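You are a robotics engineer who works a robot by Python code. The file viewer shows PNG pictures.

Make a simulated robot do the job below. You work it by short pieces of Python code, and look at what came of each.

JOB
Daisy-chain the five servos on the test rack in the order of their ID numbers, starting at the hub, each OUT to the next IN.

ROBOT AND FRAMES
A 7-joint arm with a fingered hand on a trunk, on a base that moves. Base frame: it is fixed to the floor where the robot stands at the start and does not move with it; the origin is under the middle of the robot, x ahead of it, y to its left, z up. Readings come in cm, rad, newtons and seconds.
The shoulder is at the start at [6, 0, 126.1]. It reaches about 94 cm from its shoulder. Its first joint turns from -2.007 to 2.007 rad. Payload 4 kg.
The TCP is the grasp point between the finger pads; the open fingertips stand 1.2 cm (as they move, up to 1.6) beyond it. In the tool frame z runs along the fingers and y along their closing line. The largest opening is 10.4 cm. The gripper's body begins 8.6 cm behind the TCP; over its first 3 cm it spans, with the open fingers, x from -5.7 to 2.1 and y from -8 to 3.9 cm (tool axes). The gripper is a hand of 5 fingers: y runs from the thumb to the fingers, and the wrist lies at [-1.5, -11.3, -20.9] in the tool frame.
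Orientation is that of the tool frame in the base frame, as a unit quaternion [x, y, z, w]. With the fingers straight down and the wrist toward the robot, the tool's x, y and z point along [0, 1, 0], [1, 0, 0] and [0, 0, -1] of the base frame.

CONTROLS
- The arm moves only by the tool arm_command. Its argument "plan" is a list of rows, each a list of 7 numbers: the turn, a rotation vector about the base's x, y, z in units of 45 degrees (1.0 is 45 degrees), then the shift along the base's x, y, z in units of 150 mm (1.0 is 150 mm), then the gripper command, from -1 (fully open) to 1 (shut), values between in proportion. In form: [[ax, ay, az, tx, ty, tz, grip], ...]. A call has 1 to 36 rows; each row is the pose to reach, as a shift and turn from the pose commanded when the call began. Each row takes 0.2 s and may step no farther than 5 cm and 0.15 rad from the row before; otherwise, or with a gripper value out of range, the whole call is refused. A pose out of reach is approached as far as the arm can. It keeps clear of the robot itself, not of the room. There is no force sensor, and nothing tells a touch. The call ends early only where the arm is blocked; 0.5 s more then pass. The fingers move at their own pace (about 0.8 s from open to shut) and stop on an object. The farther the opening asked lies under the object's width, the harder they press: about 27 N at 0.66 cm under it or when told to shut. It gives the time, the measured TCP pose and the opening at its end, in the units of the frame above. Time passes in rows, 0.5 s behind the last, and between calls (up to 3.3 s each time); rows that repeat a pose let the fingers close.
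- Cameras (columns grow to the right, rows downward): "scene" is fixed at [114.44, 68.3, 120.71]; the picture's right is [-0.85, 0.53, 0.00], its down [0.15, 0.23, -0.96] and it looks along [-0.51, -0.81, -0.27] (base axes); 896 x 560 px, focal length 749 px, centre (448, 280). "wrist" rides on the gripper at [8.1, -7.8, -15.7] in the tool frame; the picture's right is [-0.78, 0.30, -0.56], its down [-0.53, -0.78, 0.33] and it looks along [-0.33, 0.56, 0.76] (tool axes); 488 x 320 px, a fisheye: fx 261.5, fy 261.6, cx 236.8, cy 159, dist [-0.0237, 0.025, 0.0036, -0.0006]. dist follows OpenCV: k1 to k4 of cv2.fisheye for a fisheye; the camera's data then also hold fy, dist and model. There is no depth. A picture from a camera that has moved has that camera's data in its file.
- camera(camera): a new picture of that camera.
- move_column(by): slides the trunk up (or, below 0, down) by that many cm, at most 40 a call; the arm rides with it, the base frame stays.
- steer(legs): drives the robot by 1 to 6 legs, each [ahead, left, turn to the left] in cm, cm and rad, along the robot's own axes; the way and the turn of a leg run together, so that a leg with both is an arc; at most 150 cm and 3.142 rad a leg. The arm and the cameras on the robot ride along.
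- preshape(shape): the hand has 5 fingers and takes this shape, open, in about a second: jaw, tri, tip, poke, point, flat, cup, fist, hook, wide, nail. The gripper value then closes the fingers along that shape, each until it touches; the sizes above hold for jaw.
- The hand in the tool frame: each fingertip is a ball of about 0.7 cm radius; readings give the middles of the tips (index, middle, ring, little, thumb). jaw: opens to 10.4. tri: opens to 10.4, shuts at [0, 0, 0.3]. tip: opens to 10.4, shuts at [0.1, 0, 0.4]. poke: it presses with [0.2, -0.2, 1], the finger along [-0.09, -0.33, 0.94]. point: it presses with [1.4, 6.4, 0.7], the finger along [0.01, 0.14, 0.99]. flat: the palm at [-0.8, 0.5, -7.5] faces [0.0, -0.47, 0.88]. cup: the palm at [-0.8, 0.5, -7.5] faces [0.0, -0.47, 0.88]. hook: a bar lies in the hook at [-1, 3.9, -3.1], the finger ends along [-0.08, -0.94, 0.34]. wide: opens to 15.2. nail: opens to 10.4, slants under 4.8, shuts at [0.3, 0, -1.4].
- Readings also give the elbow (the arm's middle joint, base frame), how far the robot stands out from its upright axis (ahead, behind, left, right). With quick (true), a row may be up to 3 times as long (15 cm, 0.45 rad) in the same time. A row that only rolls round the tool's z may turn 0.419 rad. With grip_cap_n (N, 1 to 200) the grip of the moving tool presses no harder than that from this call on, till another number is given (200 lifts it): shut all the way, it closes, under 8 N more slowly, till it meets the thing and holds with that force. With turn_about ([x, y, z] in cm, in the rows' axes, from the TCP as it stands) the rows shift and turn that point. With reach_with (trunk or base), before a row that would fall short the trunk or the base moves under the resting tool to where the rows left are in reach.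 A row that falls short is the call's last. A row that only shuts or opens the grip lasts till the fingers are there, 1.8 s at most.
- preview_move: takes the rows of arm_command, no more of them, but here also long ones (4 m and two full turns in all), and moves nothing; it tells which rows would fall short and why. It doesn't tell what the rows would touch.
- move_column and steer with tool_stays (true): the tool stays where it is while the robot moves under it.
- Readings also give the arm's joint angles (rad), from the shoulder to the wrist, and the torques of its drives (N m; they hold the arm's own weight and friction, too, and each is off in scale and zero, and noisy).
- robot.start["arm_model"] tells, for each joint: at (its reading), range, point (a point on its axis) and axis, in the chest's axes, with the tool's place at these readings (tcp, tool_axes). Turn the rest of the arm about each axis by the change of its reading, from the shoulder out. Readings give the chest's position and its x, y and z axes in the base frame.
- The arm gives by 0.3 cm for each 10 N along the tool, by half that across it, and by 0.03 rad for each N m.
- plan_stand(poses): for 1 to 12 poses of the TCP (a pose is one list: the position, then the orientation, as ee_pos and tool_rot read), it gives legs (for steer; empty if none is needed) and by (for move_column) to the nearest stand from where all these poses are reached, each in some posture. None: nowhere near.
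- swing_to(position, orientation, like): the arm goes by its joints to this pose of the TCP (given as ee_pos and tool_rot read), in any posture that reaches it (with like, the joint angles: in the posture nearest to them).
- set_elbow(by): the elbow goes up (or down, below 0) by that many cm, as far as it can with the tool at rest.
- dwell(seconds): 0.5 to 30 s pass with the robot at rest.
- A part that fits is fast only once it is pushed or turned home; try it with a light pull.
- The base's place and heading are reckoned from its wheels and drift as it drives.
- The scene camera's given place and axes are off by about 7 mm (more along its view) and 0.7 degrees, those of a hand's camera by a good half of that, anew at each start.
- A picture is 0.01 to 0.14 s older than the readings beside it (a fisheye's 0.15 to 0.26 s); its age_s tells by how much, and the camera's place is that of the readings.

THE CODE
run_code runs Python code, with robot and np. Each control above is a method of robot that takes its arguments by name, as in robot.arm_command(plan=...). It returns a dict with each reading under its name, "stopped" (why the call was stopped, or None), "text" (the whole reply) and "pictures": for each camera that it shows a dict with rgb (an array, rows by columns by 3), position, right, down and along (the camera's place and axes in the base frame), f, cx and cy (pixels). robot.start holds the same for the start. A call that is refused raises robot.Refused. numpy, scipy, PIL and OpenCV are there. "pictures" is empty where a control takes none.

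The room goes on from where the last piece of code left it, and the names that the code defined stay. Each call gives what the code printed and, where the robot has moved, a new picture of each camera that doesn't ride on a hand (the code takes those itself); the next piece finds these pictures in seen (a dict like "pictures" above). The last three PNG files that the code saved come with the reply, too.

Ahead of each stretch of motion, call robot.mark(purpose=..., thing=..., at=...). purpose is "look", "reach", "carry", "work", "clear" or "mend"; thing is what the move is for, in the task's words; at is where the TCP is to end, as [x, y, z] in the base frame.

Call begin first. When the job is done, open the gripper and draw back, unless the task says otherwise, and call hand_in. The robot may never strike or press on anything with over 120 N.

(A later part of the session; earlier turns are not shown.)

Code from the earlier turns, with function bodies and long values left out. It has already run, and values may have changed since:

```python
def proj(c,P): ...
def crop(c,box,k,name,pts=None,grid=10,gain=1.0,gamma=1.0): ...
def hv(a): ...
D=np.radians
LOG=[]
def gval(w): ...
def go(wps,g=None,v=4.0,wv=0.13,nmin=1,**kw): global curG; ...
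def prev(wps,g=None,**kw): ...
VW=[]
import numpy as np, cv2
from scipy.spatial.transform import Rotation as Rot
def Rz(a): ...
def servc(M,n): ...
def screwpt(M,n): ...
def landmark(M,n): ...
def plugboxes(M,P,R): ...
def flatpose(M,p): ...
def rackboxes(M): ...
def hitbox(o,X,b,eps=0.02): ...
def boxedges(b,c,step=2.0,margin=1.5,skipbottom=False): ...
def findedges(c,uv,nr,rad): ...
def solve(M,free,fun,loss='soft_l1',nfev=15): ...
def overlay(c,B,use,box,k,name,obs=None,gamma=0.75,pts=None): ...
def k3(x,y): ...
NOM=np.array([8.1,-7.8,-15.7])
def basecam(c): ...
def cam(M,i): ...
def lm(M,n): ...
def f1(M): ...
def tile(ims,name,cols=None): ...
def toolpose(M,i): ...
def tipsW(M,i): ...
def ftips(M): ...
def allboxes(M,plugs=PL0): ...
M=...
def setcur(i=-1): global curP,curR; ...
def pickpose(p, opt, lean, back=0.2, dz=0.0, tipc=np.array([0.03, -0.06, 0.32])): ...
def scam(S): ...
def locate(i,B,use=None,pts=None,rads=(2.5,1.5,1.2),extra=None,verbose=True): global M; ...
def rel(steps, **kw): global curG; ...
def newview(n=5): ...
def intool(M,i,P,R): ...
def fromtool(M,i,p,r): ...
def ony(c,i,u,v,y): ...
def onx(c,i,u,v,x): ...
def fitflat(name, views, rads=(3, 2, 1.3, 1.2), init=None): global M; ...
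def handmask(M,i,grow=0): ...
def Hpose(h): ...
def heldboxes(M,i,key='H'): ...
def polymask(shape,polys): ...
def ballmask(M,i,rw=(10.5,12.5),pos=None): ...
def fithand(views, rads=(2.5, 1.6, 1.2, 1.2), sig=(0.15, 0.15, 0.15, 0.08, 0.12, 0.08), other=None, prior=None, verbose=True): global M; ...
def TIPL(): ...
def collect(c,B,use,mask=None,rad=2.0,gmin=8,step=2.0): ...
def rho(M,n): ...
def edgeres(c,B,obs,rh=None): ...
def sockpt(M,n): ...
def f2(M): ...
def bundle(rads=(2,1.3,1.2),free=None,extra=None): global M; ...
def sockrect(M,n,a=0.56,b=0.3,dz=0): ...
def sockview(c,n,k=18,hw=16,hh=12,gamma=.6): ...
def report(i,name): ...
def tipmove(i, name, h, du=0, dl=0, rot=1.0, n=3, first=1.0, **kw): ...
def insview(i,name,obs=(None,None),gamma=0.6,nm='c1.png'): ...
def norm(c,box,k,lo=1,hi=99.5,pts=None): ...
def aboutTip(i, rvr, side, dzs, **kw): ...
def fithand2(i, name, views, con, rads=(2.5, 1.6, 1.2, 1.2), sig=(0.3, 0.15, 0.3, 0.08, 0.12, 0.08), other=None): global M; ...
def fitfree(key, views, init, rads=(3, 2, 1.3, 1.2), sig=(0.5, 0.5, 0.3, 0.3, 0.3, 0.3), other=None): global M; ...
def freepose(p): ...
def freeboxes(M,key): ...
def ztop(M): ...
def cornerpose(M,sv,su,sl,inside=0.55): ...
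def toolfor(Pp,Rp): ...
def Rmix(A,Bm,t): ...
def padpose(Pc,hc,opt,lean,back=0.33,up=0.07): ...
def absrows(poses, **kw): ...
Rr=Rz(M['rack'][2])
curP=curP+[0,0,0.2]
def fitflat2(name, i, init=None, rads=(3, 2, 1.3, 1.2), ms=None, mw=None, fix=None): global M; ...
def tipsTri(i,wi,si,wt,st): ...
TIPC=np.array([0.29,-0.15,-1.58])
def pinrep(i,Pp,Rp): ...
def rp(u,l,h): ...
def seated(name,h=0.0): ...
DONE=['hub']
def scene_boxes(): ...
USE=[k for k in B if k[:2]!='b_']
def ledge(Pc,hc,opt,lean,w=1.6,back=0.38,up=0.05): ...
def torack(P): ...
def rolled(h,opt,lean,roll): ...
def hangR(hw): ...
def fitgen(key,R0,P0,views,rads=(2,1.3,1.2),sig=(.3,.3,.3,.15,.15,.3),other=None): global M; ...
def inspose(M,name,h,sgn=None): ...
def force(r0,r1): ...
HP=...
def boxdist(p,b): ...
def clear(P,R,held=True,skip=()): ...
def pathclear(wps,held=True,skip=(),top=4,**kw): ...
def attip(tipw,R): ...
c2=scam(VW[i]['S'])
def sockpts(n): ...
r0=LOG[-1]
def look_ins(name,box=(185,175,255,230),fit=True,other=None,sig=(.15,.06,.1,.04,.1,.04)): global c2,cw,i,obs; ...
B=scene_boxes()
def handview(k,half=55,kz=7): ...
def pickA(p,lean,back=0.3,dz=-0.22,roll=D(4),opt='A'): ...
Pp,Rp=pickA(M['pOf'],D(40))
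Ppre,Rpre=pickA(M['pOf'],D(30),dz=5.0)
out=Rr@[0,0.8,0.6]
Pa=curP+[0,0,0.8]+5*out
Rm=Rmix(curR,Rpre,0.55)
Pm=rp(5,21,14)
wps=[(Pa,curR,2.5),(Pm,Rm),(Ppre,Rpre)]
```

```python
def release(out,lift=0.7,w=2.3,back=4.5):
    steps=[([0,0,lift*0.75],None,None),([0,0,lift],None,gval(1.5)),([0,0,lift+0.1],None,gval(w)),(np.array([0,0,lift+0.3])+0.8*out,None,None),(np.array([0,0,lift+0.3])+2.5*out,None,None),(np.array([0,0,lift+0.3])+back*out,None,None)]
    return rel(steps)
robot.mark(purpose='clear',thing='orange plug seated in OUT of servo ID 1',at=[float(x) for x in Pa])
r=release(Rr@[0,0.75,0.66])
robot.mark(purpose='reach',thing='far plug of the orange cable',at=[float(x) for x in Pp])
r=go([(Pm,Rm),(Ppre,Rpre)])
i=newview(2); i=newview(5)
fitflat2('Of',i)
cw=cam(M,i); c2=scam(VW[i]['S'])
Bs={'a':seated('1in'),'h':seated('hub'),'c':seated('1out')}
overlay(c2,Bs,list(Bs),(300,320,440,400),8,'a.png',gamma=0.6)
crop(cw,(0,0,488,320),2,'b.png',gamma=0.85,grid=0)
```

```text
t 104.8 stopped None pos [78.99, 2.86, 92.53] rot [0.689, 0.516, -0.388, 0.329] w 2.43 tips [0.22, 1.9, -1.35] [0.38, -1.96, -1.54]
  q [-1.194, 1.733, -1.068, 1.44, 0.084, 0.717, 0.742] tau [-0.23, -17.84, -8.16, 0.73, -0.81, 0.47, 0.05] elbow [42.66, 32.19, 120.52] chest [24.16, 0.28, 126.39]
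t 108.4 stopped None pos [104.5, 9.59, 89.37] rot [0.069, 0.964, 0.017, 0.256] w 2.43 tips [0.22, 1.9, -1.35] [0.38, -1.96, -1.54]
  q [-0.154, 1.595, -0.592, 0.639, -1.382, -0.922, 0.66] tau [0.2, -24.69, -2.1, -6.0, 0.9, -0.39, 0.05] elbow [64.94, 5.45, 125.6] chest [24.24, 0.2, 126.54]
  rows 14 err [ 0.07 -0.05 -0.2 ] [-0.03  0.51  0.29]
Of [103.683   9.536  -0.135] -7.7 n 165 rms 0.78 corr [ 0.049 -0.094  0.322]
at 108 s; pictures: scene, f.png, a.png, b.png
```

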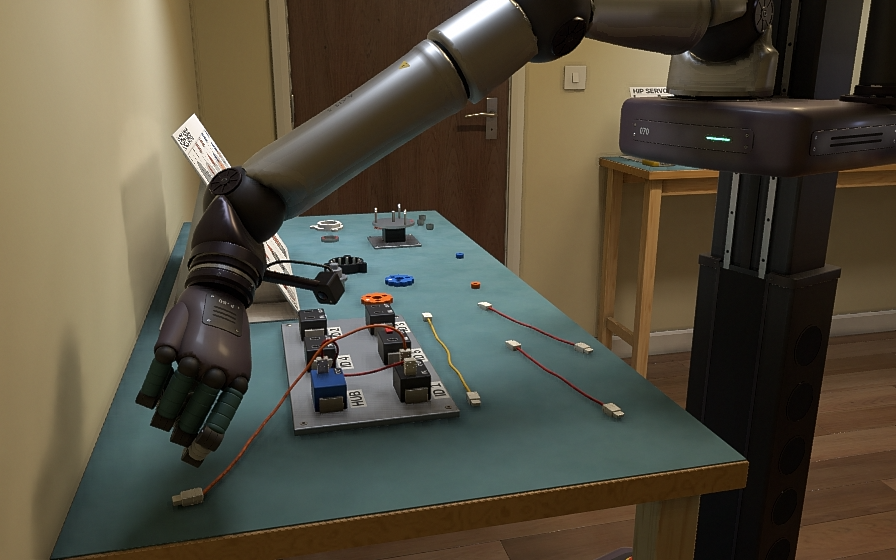

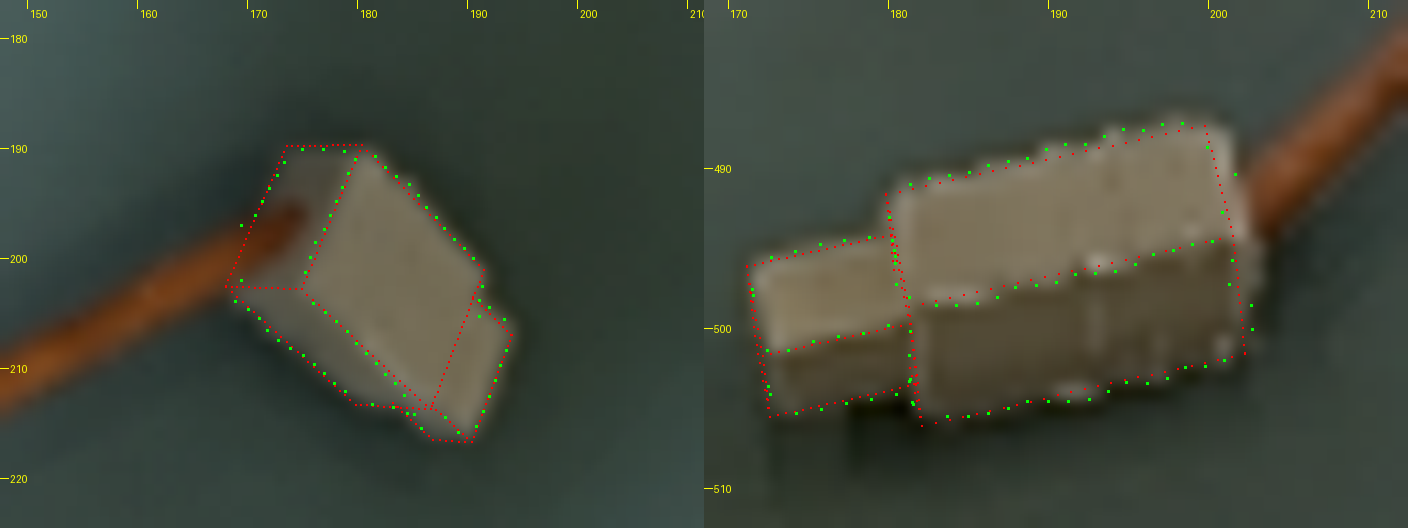

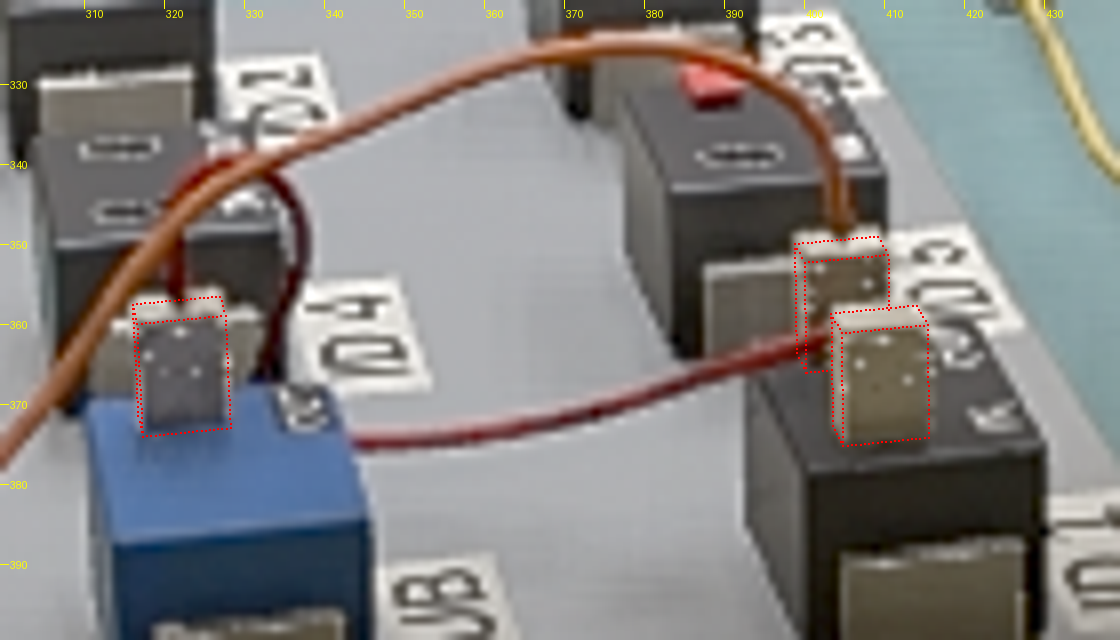

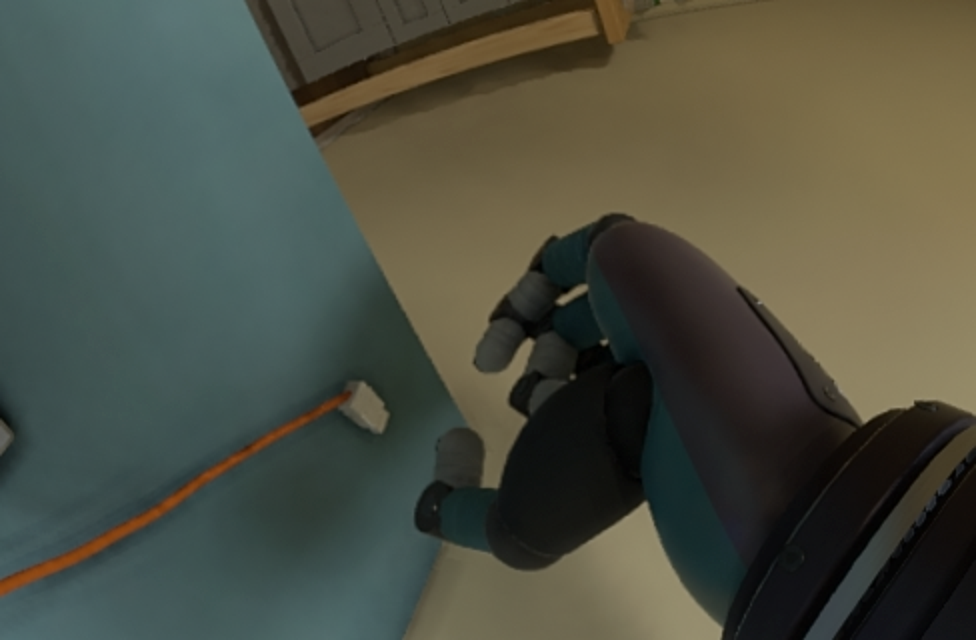

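```python
Pf,Rf=toolpose(M,i); print(Pf-curP,np.degrees(Rot.from_matrix(Rf@curR.T).as_rotvec()))
curP=0.5*(curP+Pf)
Pp,Rp=pickA(M['pOf'],D(36)); print(sorted(clear(Pp,Rp,held=False).items(),key=lambda kv:kv[1][0])[3:7])
r0=LOG[-1]
r=go([(Pp+[0,0,2.5],Rp,1.2),(Pp+[0,0,0.7],Rp,1.0),(Pp,Rp,0.4)])
print(force(r0,LOG[-1]))
i=newview(2); i=newview(5)
cw=cam(M,i); c2=scam(VW[i]['S'])
Bf=dict(zip(('bF','nF'),plugboxes(M,*flatpose(M,M['pOf']))))
print('tips',tipsW(M,i)-[0,0,M['z0'][0]]); pinrep(i,*flatpose(M,M['pOf']))
tile([overlay(cw,Bf,list(Bf),(205,165,275,225),10,None,gamma=0.7),overlay(c2,Bf,list(Bf),(155,470,220,525),10.5,None,gamma=0.6)],'a.png')
```

```text
[ 0.148  0.185 -0.106] [ 0.033 -0.078 -0.019]
[('tip', (np.float64(0.18946586370974783), 'table')), ('pip', (np.float64(1.0106098529986611), 'table')), ('mpip', (np.float64(1.6014299018939995), 'table')), ('mdip', (np.float64(1.7354167026974892), 'table'))]
t 110.2 stopped None pos [104.54, 9.72, 84.96] rot [0.078, 0.946, 0.012, 0.313] w 2.46 tips [0.22, 1.9, -1.35] [0.2, -1.86, -1.59]
  q [-0.145, 1.672, -0.51, 0.648, -1.232, -0.812, 0.401] tau [-0.49, -21.07, -1.51, -5.23, 0.44, -0.11, 0.05] elbow [64.15, 5.16, 123.18] chest [24.14, 0.18, 126.56]
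  rows 6 err [-0.03  0.08  0.49] [ 0.06 -0.34 -0.36]
(array([-3.543, -1.561,  6.823]), np.float64(4.365960657201257))
tips [[103.851  11.66    0.846]
 [103.208   7.949   0.775]]
pinch in plug frame [-0.318  0.073  0.489] y axis [0.003 0.997 0.073]
at 110 s; pictures: scene, a.png
```

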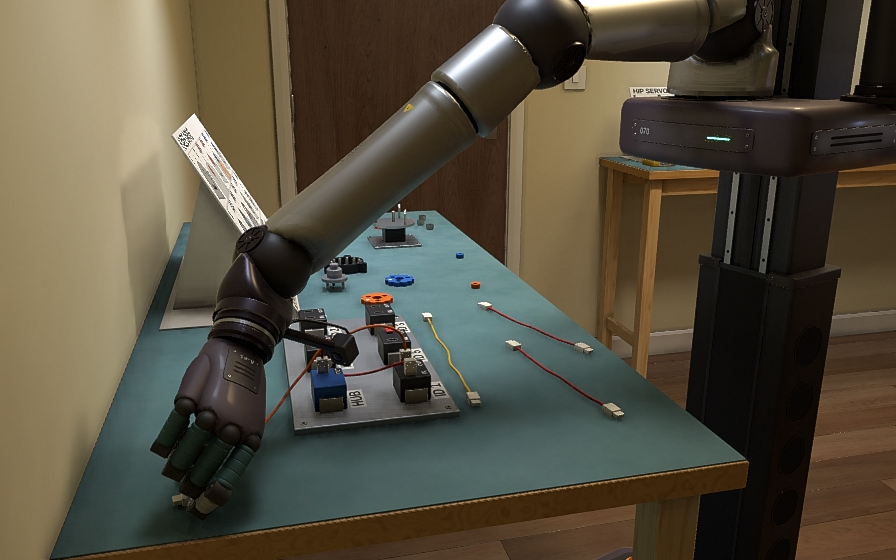

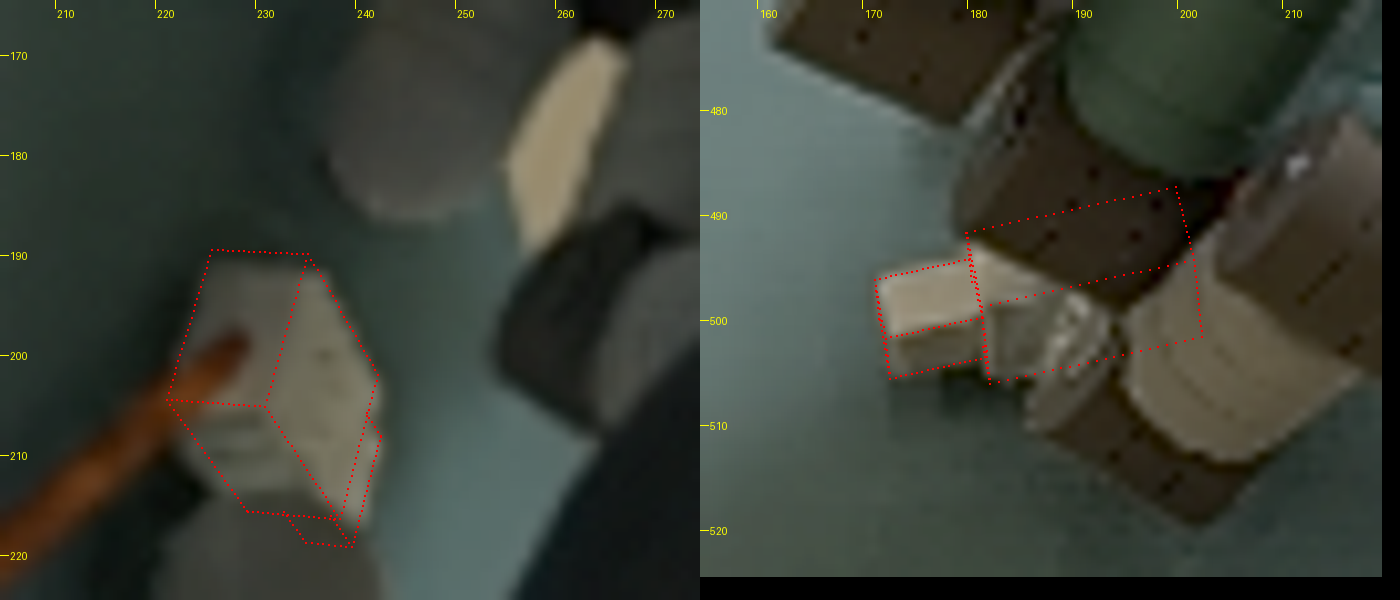

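```python
r=rel([([0,0,-0.18],None,None),([0,0,-0.3],None,None),([0,0,-0.3],None,1.0),([0,0,-0.3],None,1.0)],grip_cap_n=25)
print(force(r0,LOG[-1]))
i=newview(2); i=newview(5)
cw=cam(M,i); c2=scam(VW[i]['S'])
print('tips',tipsW(M,i)-[0,0,M['z0'][0]]); pinrep(i,*flatpose(M,M['pOf']))
tile([overlay(cw,Bf,list(Bf),(205,165,275,225),10,None,gamma=0.6),overlay(c2,Bf,list(Bf),(155,470,220,525),10.5,None,gamma=0.6)],'a.png')
```

```text
t 111.8 stopped None pos [104.69, 9.93, 84.87] rot [0.077, 0.946, 0.017, 0.314] w 1.11 tips [0.35, 0.88, -1.41] [0.14, -1.81, -1.67]
  q [-0.145, 1.676, -0.508, 0.641, -1.23, -0.813, 0.4] tau [1.55, -17.37, -2.27, -0.99, -0.47, 0.45, 0.03] elbow [64.26, 4.95, 123.19] chest [24.21, 0.23, 126.46]
(array([4.419, 2.523, 7.419]), np.float64(10.600102964504343))
tips [[103.595  10.933   0.686]
 [103.246   8.248   0.81 ]]
pinch in plug frame [-0.327  0.333  0.428] y axis [-0.     0.997  0.078]
at 112 s; pictures: scene, a.png
```

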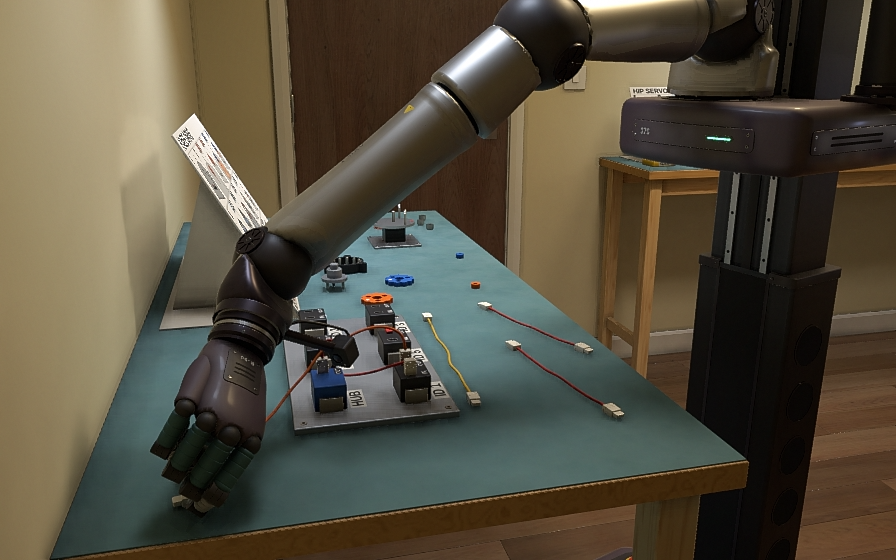

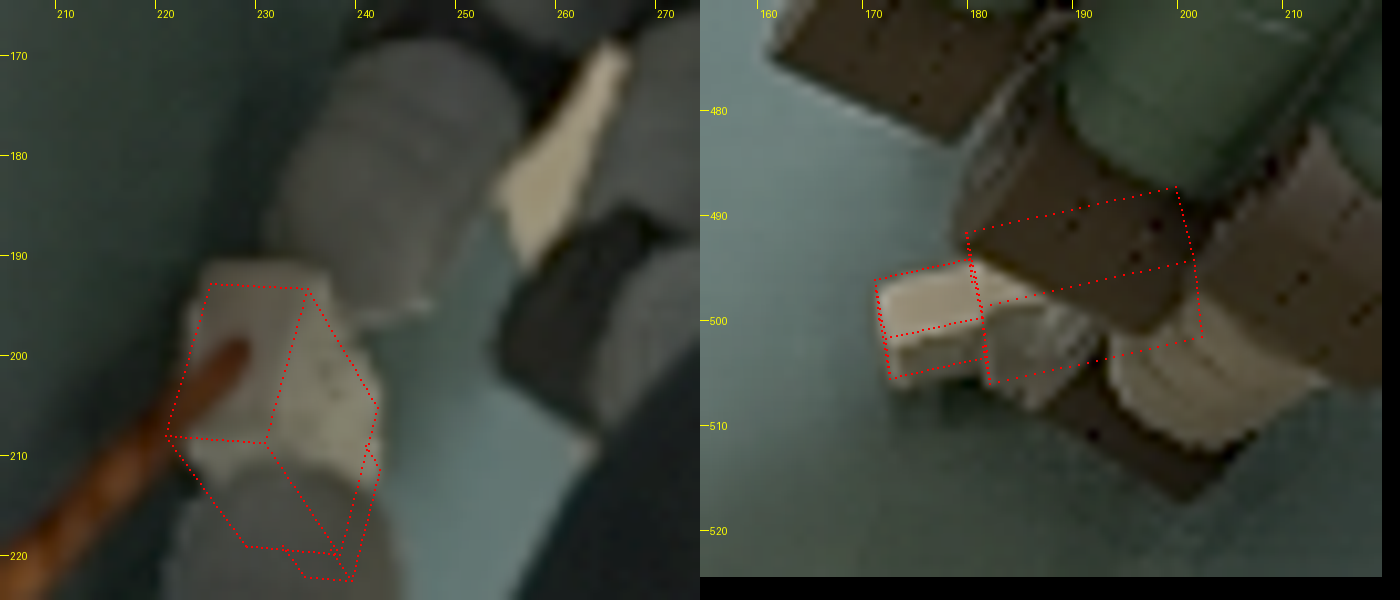

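```python
r=robot.camera(camera='wrist'); print(r['text'][:900])
i=newview(4); cw=cam(M,i); c2=scam(VW[i]['S'])
tile([crop(VW[i-1],(205,165,275,225),10,None,gamma=0.6),crop(cw,(205,165,275,225),10,None,gamma=0.6)],'a.png')
```

```text
taken
at 112 s; pictures: a.png
```

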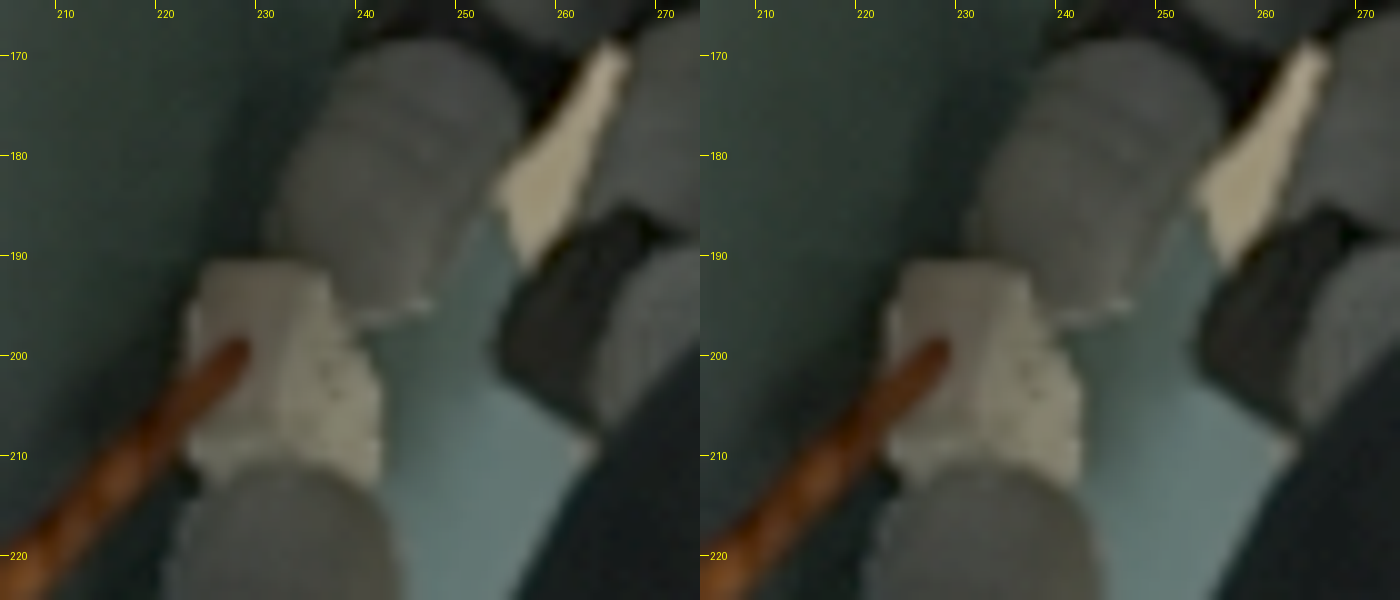

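```python
r=rel([([0,0,0],None,1.0)]*2,grip_cap_n=26); print(force(r0,LOG[-1]))
i=newview(2); i=newview(4); cw=cam(M,i); c2=scam(VW[i]['S'])
tile([crop(VW[i-2],(205,165,275,225),10,None,gamma=0.6),crop(cw,(205,165,275,225),10,None,gamma=0.6)],'a.png')
```

```text
t 112.8 stopped None pos [104.57, 9.67, 84.81] rot [0.077, 0.946, 0.016, 0.314] w 0.54 tips [0.44, 0.94, -1.26] [0.18, -1.42, -1.51]
  q [-0.145, 1.672, -0.508, 0.646, -1.23, -0.815, 0.398] tau [0.01, -16.85, -1.21, -2.56, -0.23, 0.05, 0.06] elbow [64.26, 4.95, 123.19] chest [24.09, 0.15, 126.46]
(array([-0.631, -0.677, 10.846]), np.float64(10.326361710125546))
at 113 s; pictures: scene, a.png
```

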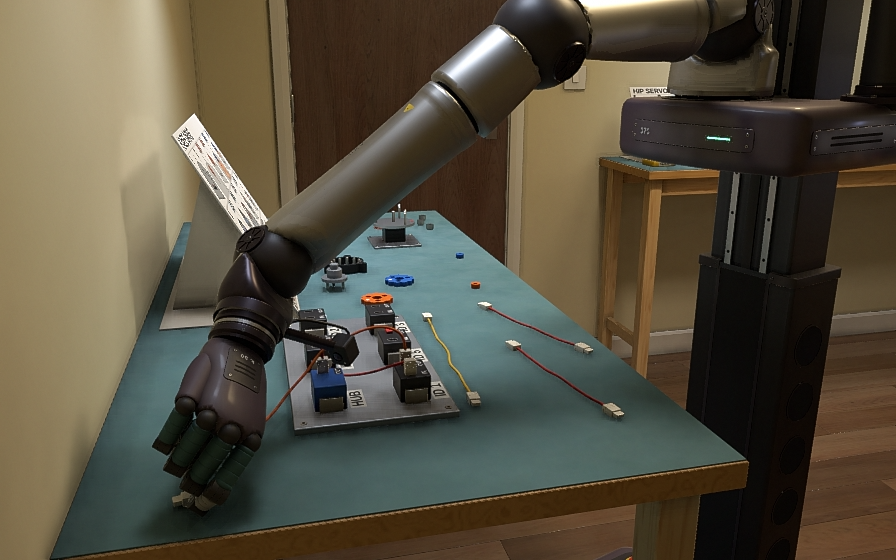

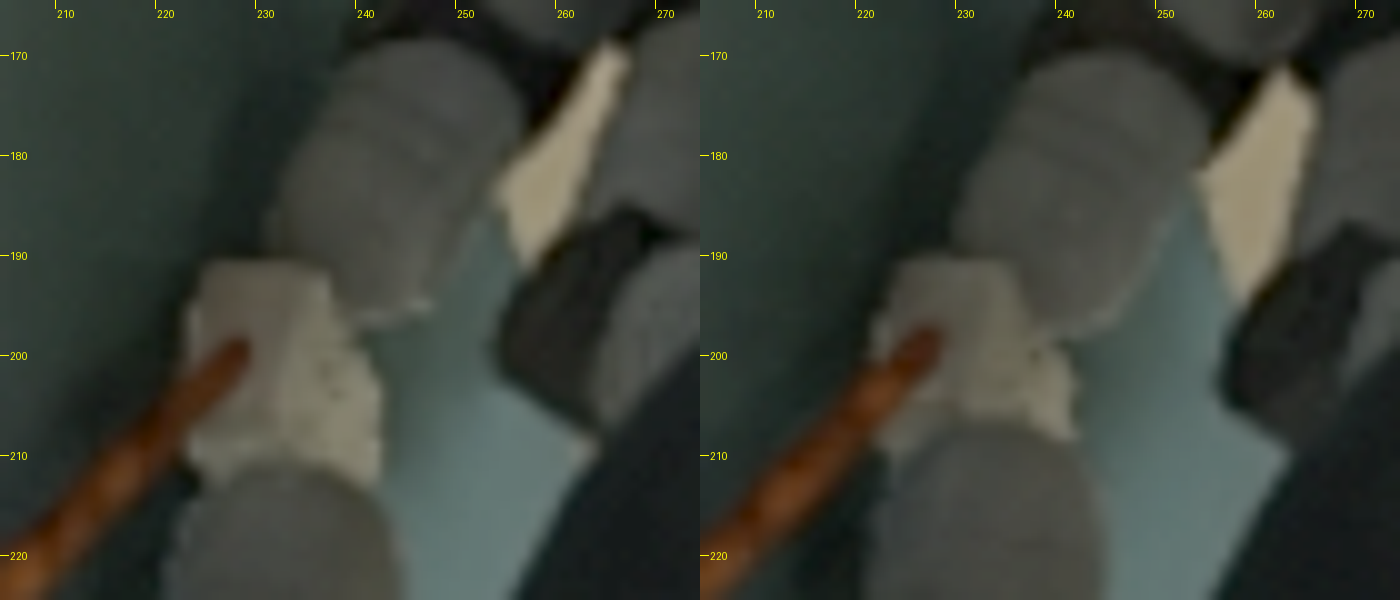

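```python
robot.mark(purpose='carry',thing='far plug of the orange cable to IN of servo ID 2',at=[81.1,-19.5,90.0])
Rpick=Rp.copy()
r=rel([([0,0,z],None,None) for z in (0.7,1.5,2.3,3.2,4.0)])
i=newview(2); i=newview(5)
cw=cam(M,i); c2=scam(VW[i]['S'])
HR0=Rpick.T@Rz(M['pOf'][2]); M['H']=np.r_[TIPC+HR0@[0.35,0,-0.45],0,0,0]
Bh=heldboxes(M,i); a=proj(c2,Bh['bH'][0])[0]; sb=(int(a[0]-32),int(a[1]-28),int(a[0]+33),int(a[1]+27))
tile([overlay(cw,Bh,list(Bh),(205,165,275,225),10,None,gamma=0.6),overlay(c2,Bh,list(Bh),sb,10.9,None,gamma=0.6)],'a.png')
```

```text
t 114.2 stopped None pos [104.57, 9.54, 88.25] rot [0.077, 0.947, 0.013, 0.312] w 0.41 tips [0.41, 0.82, -1.28] [0.3, -1.38, -1.42]
  q [-0.171, 1.576, -0.518, 0.756, -1.241, -0.843, 0.4] tau [-0.07, -25.11, -2.42, -5.91, 0.77, -0.49, 0.05] elbow [64.53, 6.07, 126.26] chest [24.31, 0.38, 126.44]
at 114 s; pictures: scene, a.png
```

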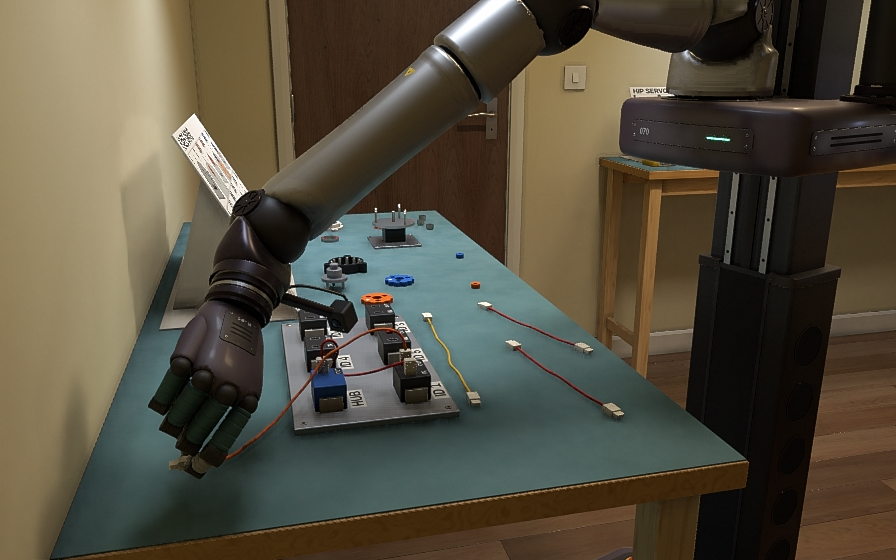

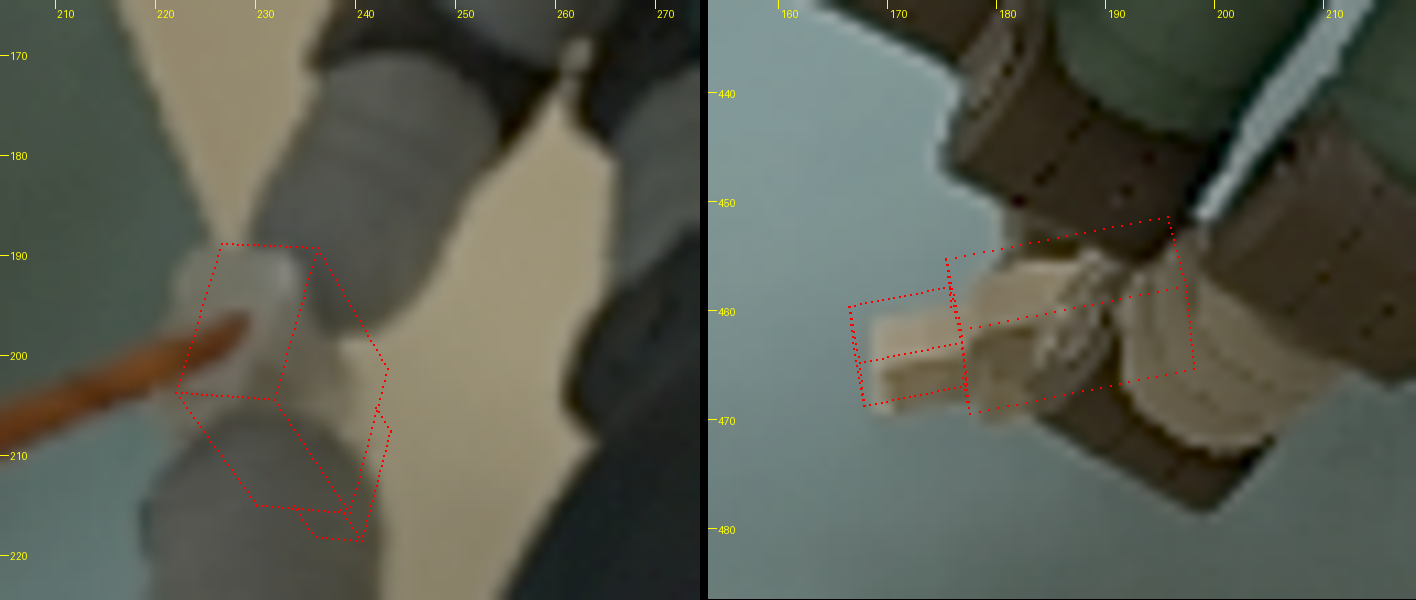

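```python
ms=polymask((560,896),[[(175,430),(175,448),(180,453),(188,455),(186,460),(182.5,467),(186,472),(200,482),(225,482),(225,430)]])
M['H']=np.r_[TIPC+HR0@[0.25,0.05,-0.58],0,0,0]
obs=fithand([(i,'w',handmask(M,i,-0) ),(i,'s',ms)],rads=(2.5,1.6,1.3,1.2),sig=(.2,.2,.2,.1,.15,.15))
p_,r_=Hpose(M['H']); print('pinch in plug frame',r_.T@(TIPC-p_))
Bh=heldboxes(M,i)
tile([overlay(cw,Bh,list(Bh),(205,175,260,225),12,None,gamma=0.6,obs=obs[0]),overlay(c2,Bh,list(Bh),sb,10.9,None,gamma=0.6,obs=obs[1])],'a.png')
SGN=np.sign(r_[1,1])
P1,R1=inspose(M,'2in',1.0)
print('y',Rr.T@R1[:,1],'z',Rr.T@R1[:,2],'lean',np.degrees(np.arccos(-R1[2,2])))
P2,R2=inspose(M,'2in',-1.3); print(sorted(clear(P2,R2,held=False).items(),key=lambda kv:kv[1][0])[:8])
Ra=Rmix(curR,R1,0.25); Rb=Rmix(curR,R1,0.6); Rc=Rmix(curR,R1,0.92)
wps=[(attip(rp(13,18,16),Ra),Ra),(attip(rp(5,3,22),Rb),Rb),(attip(rp(4,-8.5,14),Rc),Rc),(P1+[0,0,1.5],R1,3),(P1,R1,1.0)]
pathclear(wps); prev(wps)
```

```text
H [ 0.514 -0.251 -0.955] [-0.5  0.4  7.9] sd [0.014 0.014 0.017] [0.9 0.8 1. ] n 72 rms 0.97 tip [-0.703 -0.413 -0.051]
pinch in plug frame [-0.202  0.092  0.633]
y [0.994 0.02  0.106] z [ 0.047  0.804 -0.593] lean 53.616062987245044
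[('thumb', (np.float64(-0.4948238232201012), 's2')), ('mdip', (np.float64(-0.30820331069823137), 's2')), ('idx', (np.float64(-0.22005705674524356), 's2')), ('lpip', (np.float64(0.5550480945096136), 'plate')), ('mtip', (np.float64(0.8748851496169359), 's2')), ('tip', (np.float64(0.9451806162627968), 's2')), ('rpip', (np.float64(1.01913961910196), 's2')), ('dip', (np.float64(1.0599658411348543), 's2'))]
rows 19 [('nose', (1.0, 's2', 19)), ('rpip', (1.6, 's2', 19)), ('thumb', (1.8, 's2', 19)), ('lpip', (1.9, 's2', 19)), ('mdip', (2.0, 's2', 19)), ('plug', (2.0, 's2', 19))]
19 every row is in reach
fingertips at the last pose, as now bent (base frame): [[81.9, -20.0, 91.5], [79.5, -24.0, 93.2], [78.9, -25.3, 92.2], [78.5, -26.4, 91.5], [79.8, -19.5, 91.2]]
at 114 s; pictures: scene, a.png
```

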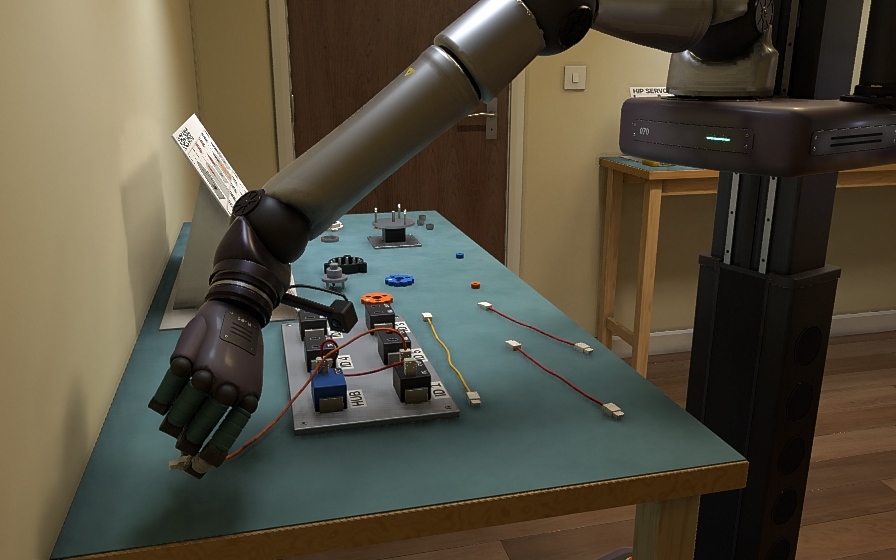

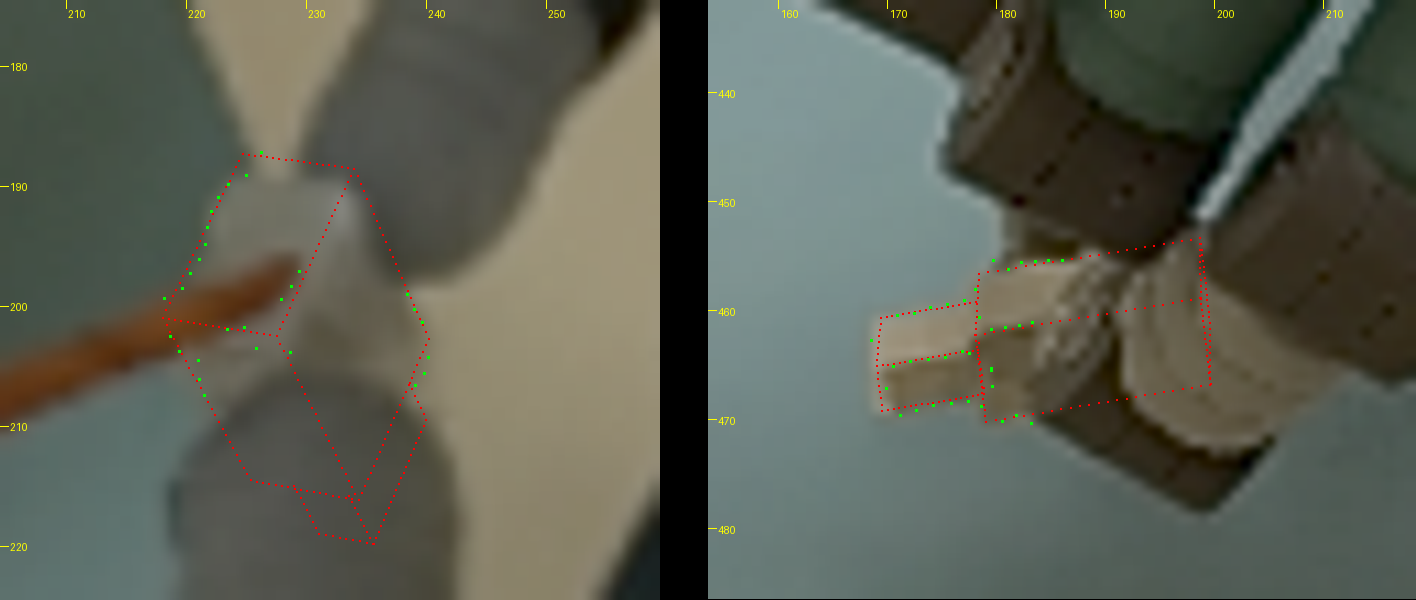

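```python
robot.mark(purpose='carry',thing='far plug of the orange cable to IN of servo ID 2',at=[float(x) for x in P1])
r=go(wps)
i=newview(2); i=newview(5); ob=locate(i,B,USE)
cw=cam(M,i); c2=scam(VW[i]['S']); Bh=heldboxes(M,i); report(i,'2in')
a=proj(c2,sockpt(M,'2in'))[0]; sb=(int(a[0]-25),int(a[1]-35),int(a[0]+25),int(a[1]+10))
tile([overlay(cw,Bh,list(Bh),(200,172,260,232),11,None,gamma=0.7,pts=proj(cw,sockpts('2in'))),overlay(c2,Bh,list(Bh),sb,14.5,None,gamma=0.6,pts=proj(c2,sockpts('2in')))],'a.png')
crop(cw,(0,0,488,320),2,'b.png',gamma=0.8,grid=0)
crop(c2,(260,240,500,440),4,'c.png',gamma=0.8,grid=20)
```

```text
t 119.2 stopped None pos [81.48, -19.13, 90.3] rot [0.704, 0.549, 0.388, -0.229] w 0.38 tips [0.53, 0.86, -1.33] [0.32, -1.3, -1.45]
  q [0.49, 1.424, -0.368, 1.393, -1.134, -1.314, 1.555] tau [-1.17, -21.67, -1.84, -2.86, 0.71, -1.06, -0.11] elbow [60.32, -16.04, 131.34] chest [24.16, 0.05, 126.08]
  rows 19 err [-0.08  0.05  0.08] [-0.    0.16 -0.36]
view 79 n 411 rms 0.69 corr [-0.043 -0.159  0.026 -0.003  0.001 -0.003] tool [ 81.596 -19.058  90.343]
tip - socket (u,l,h) [-0.008  0.128  1.129] axis tilt u,l [-0.1 -0.3] yaw -0.2
at 119 s; pictures: scene, a.png, b.png, c.png
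```

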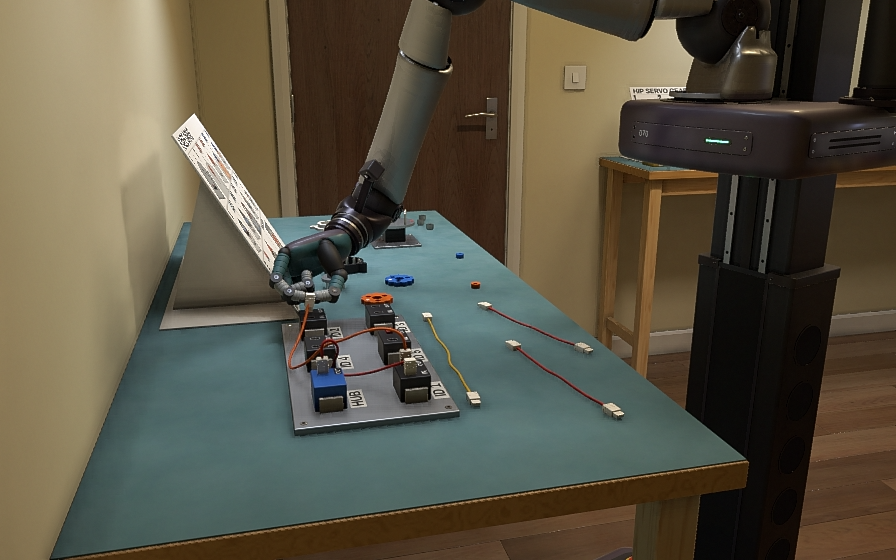

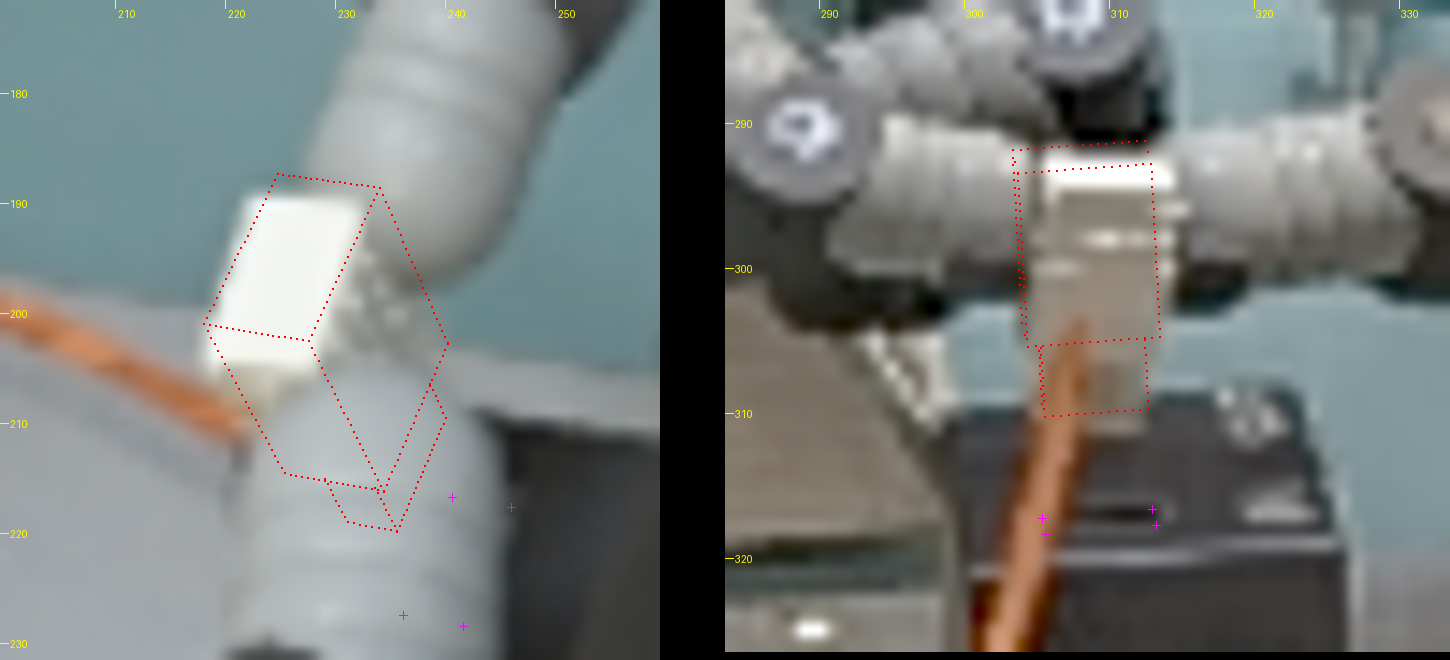

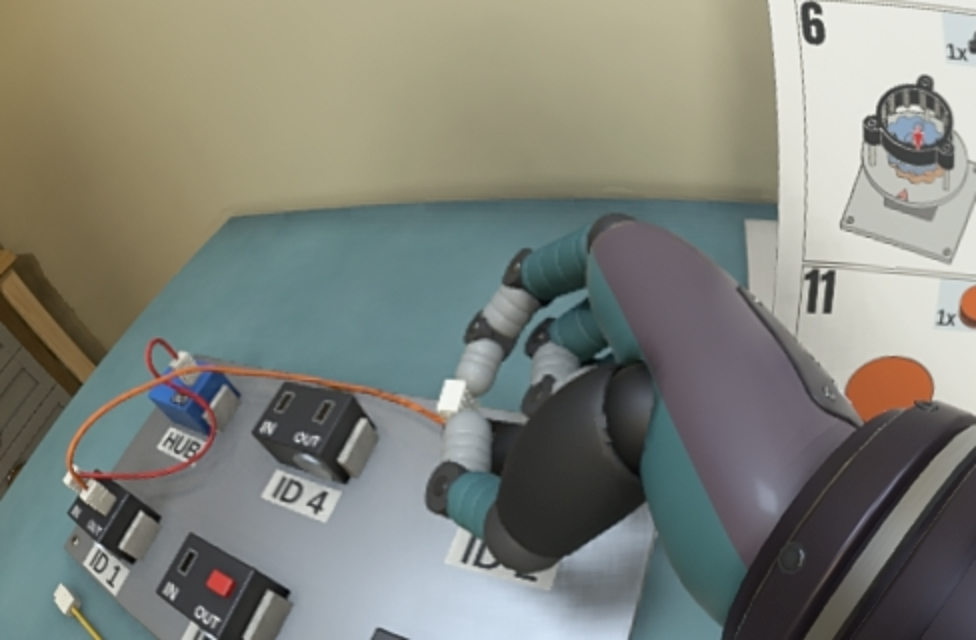

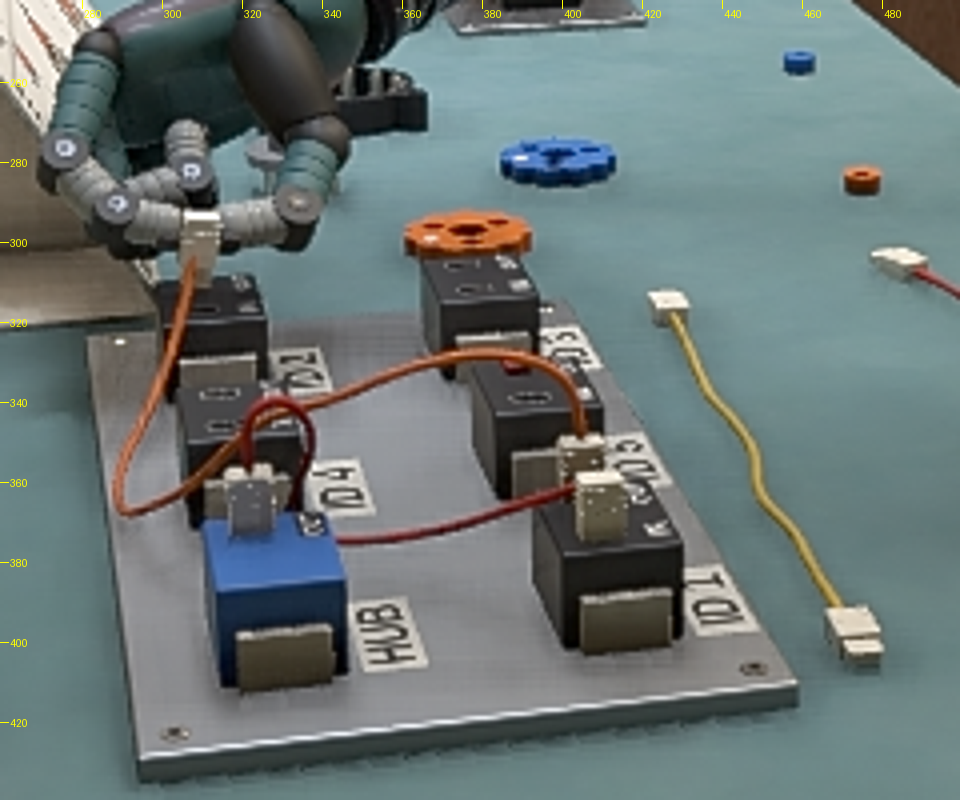

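```python
ms=polymask((560,896),[[(305.5,303),(309,303),(308,312),(305,326),(301,326),(304,312)]])
mw=polymask((320,488),[[(222,210),(226,205.5),(234,204),(243,208),(250,240),(219,240)],[(205,200),(222,207),(222,214),(205,207)],[(233,186),(235,193),(240,198),(250,198),(250,180)]])
M['H'][:3]+=[0.02,-0.15,0.1]
obs=fithand([(i,'w',mw),(i,'s',ms)],rads=(2.5,1.6,1.3,1.2),sig=(.2,.2,.2,.15,.15,.15))
p_,r_=Hpose(M['H']); print('pinch in plug frame',r_.T@(TIPC-p_)); report(i,'2in')
Bh=heldboxes(M,i)
tile([overlay(cw,Bh,list(Bh),(208,180,252,224),15,None,gamma=0.9,obs=obs[0]),overlay(c2,Bh,list(Bh),(295,285,325,322),18,None,gamma=0.7,obs=obs[1],pts=proj(c2,sockpts('2in')))],'a.png')
tile([crop(cw,(208,180,252,224),15,None,gamma=1.2),crop(c2,(295,285,325,322),18,None,gamma=0.8)],'b.png')
```

```text
H [ 0.532 -0.329 -0.795] [1.5 7.1 0.4] sd [0.019 0.014 0.027] [1.1 1.3 0.9] n 75 rms 0.97 tip [-0.583 -0.363  0.245]
pinch in plug frame [-0.363  0.107  0.75 ]
tip - socket (u,l,h) [0.045 0.438 1.053] axis tilt u,l [4.6 6.2] yaw 6.1
at 119 s; pictures: a.png, b.png
```

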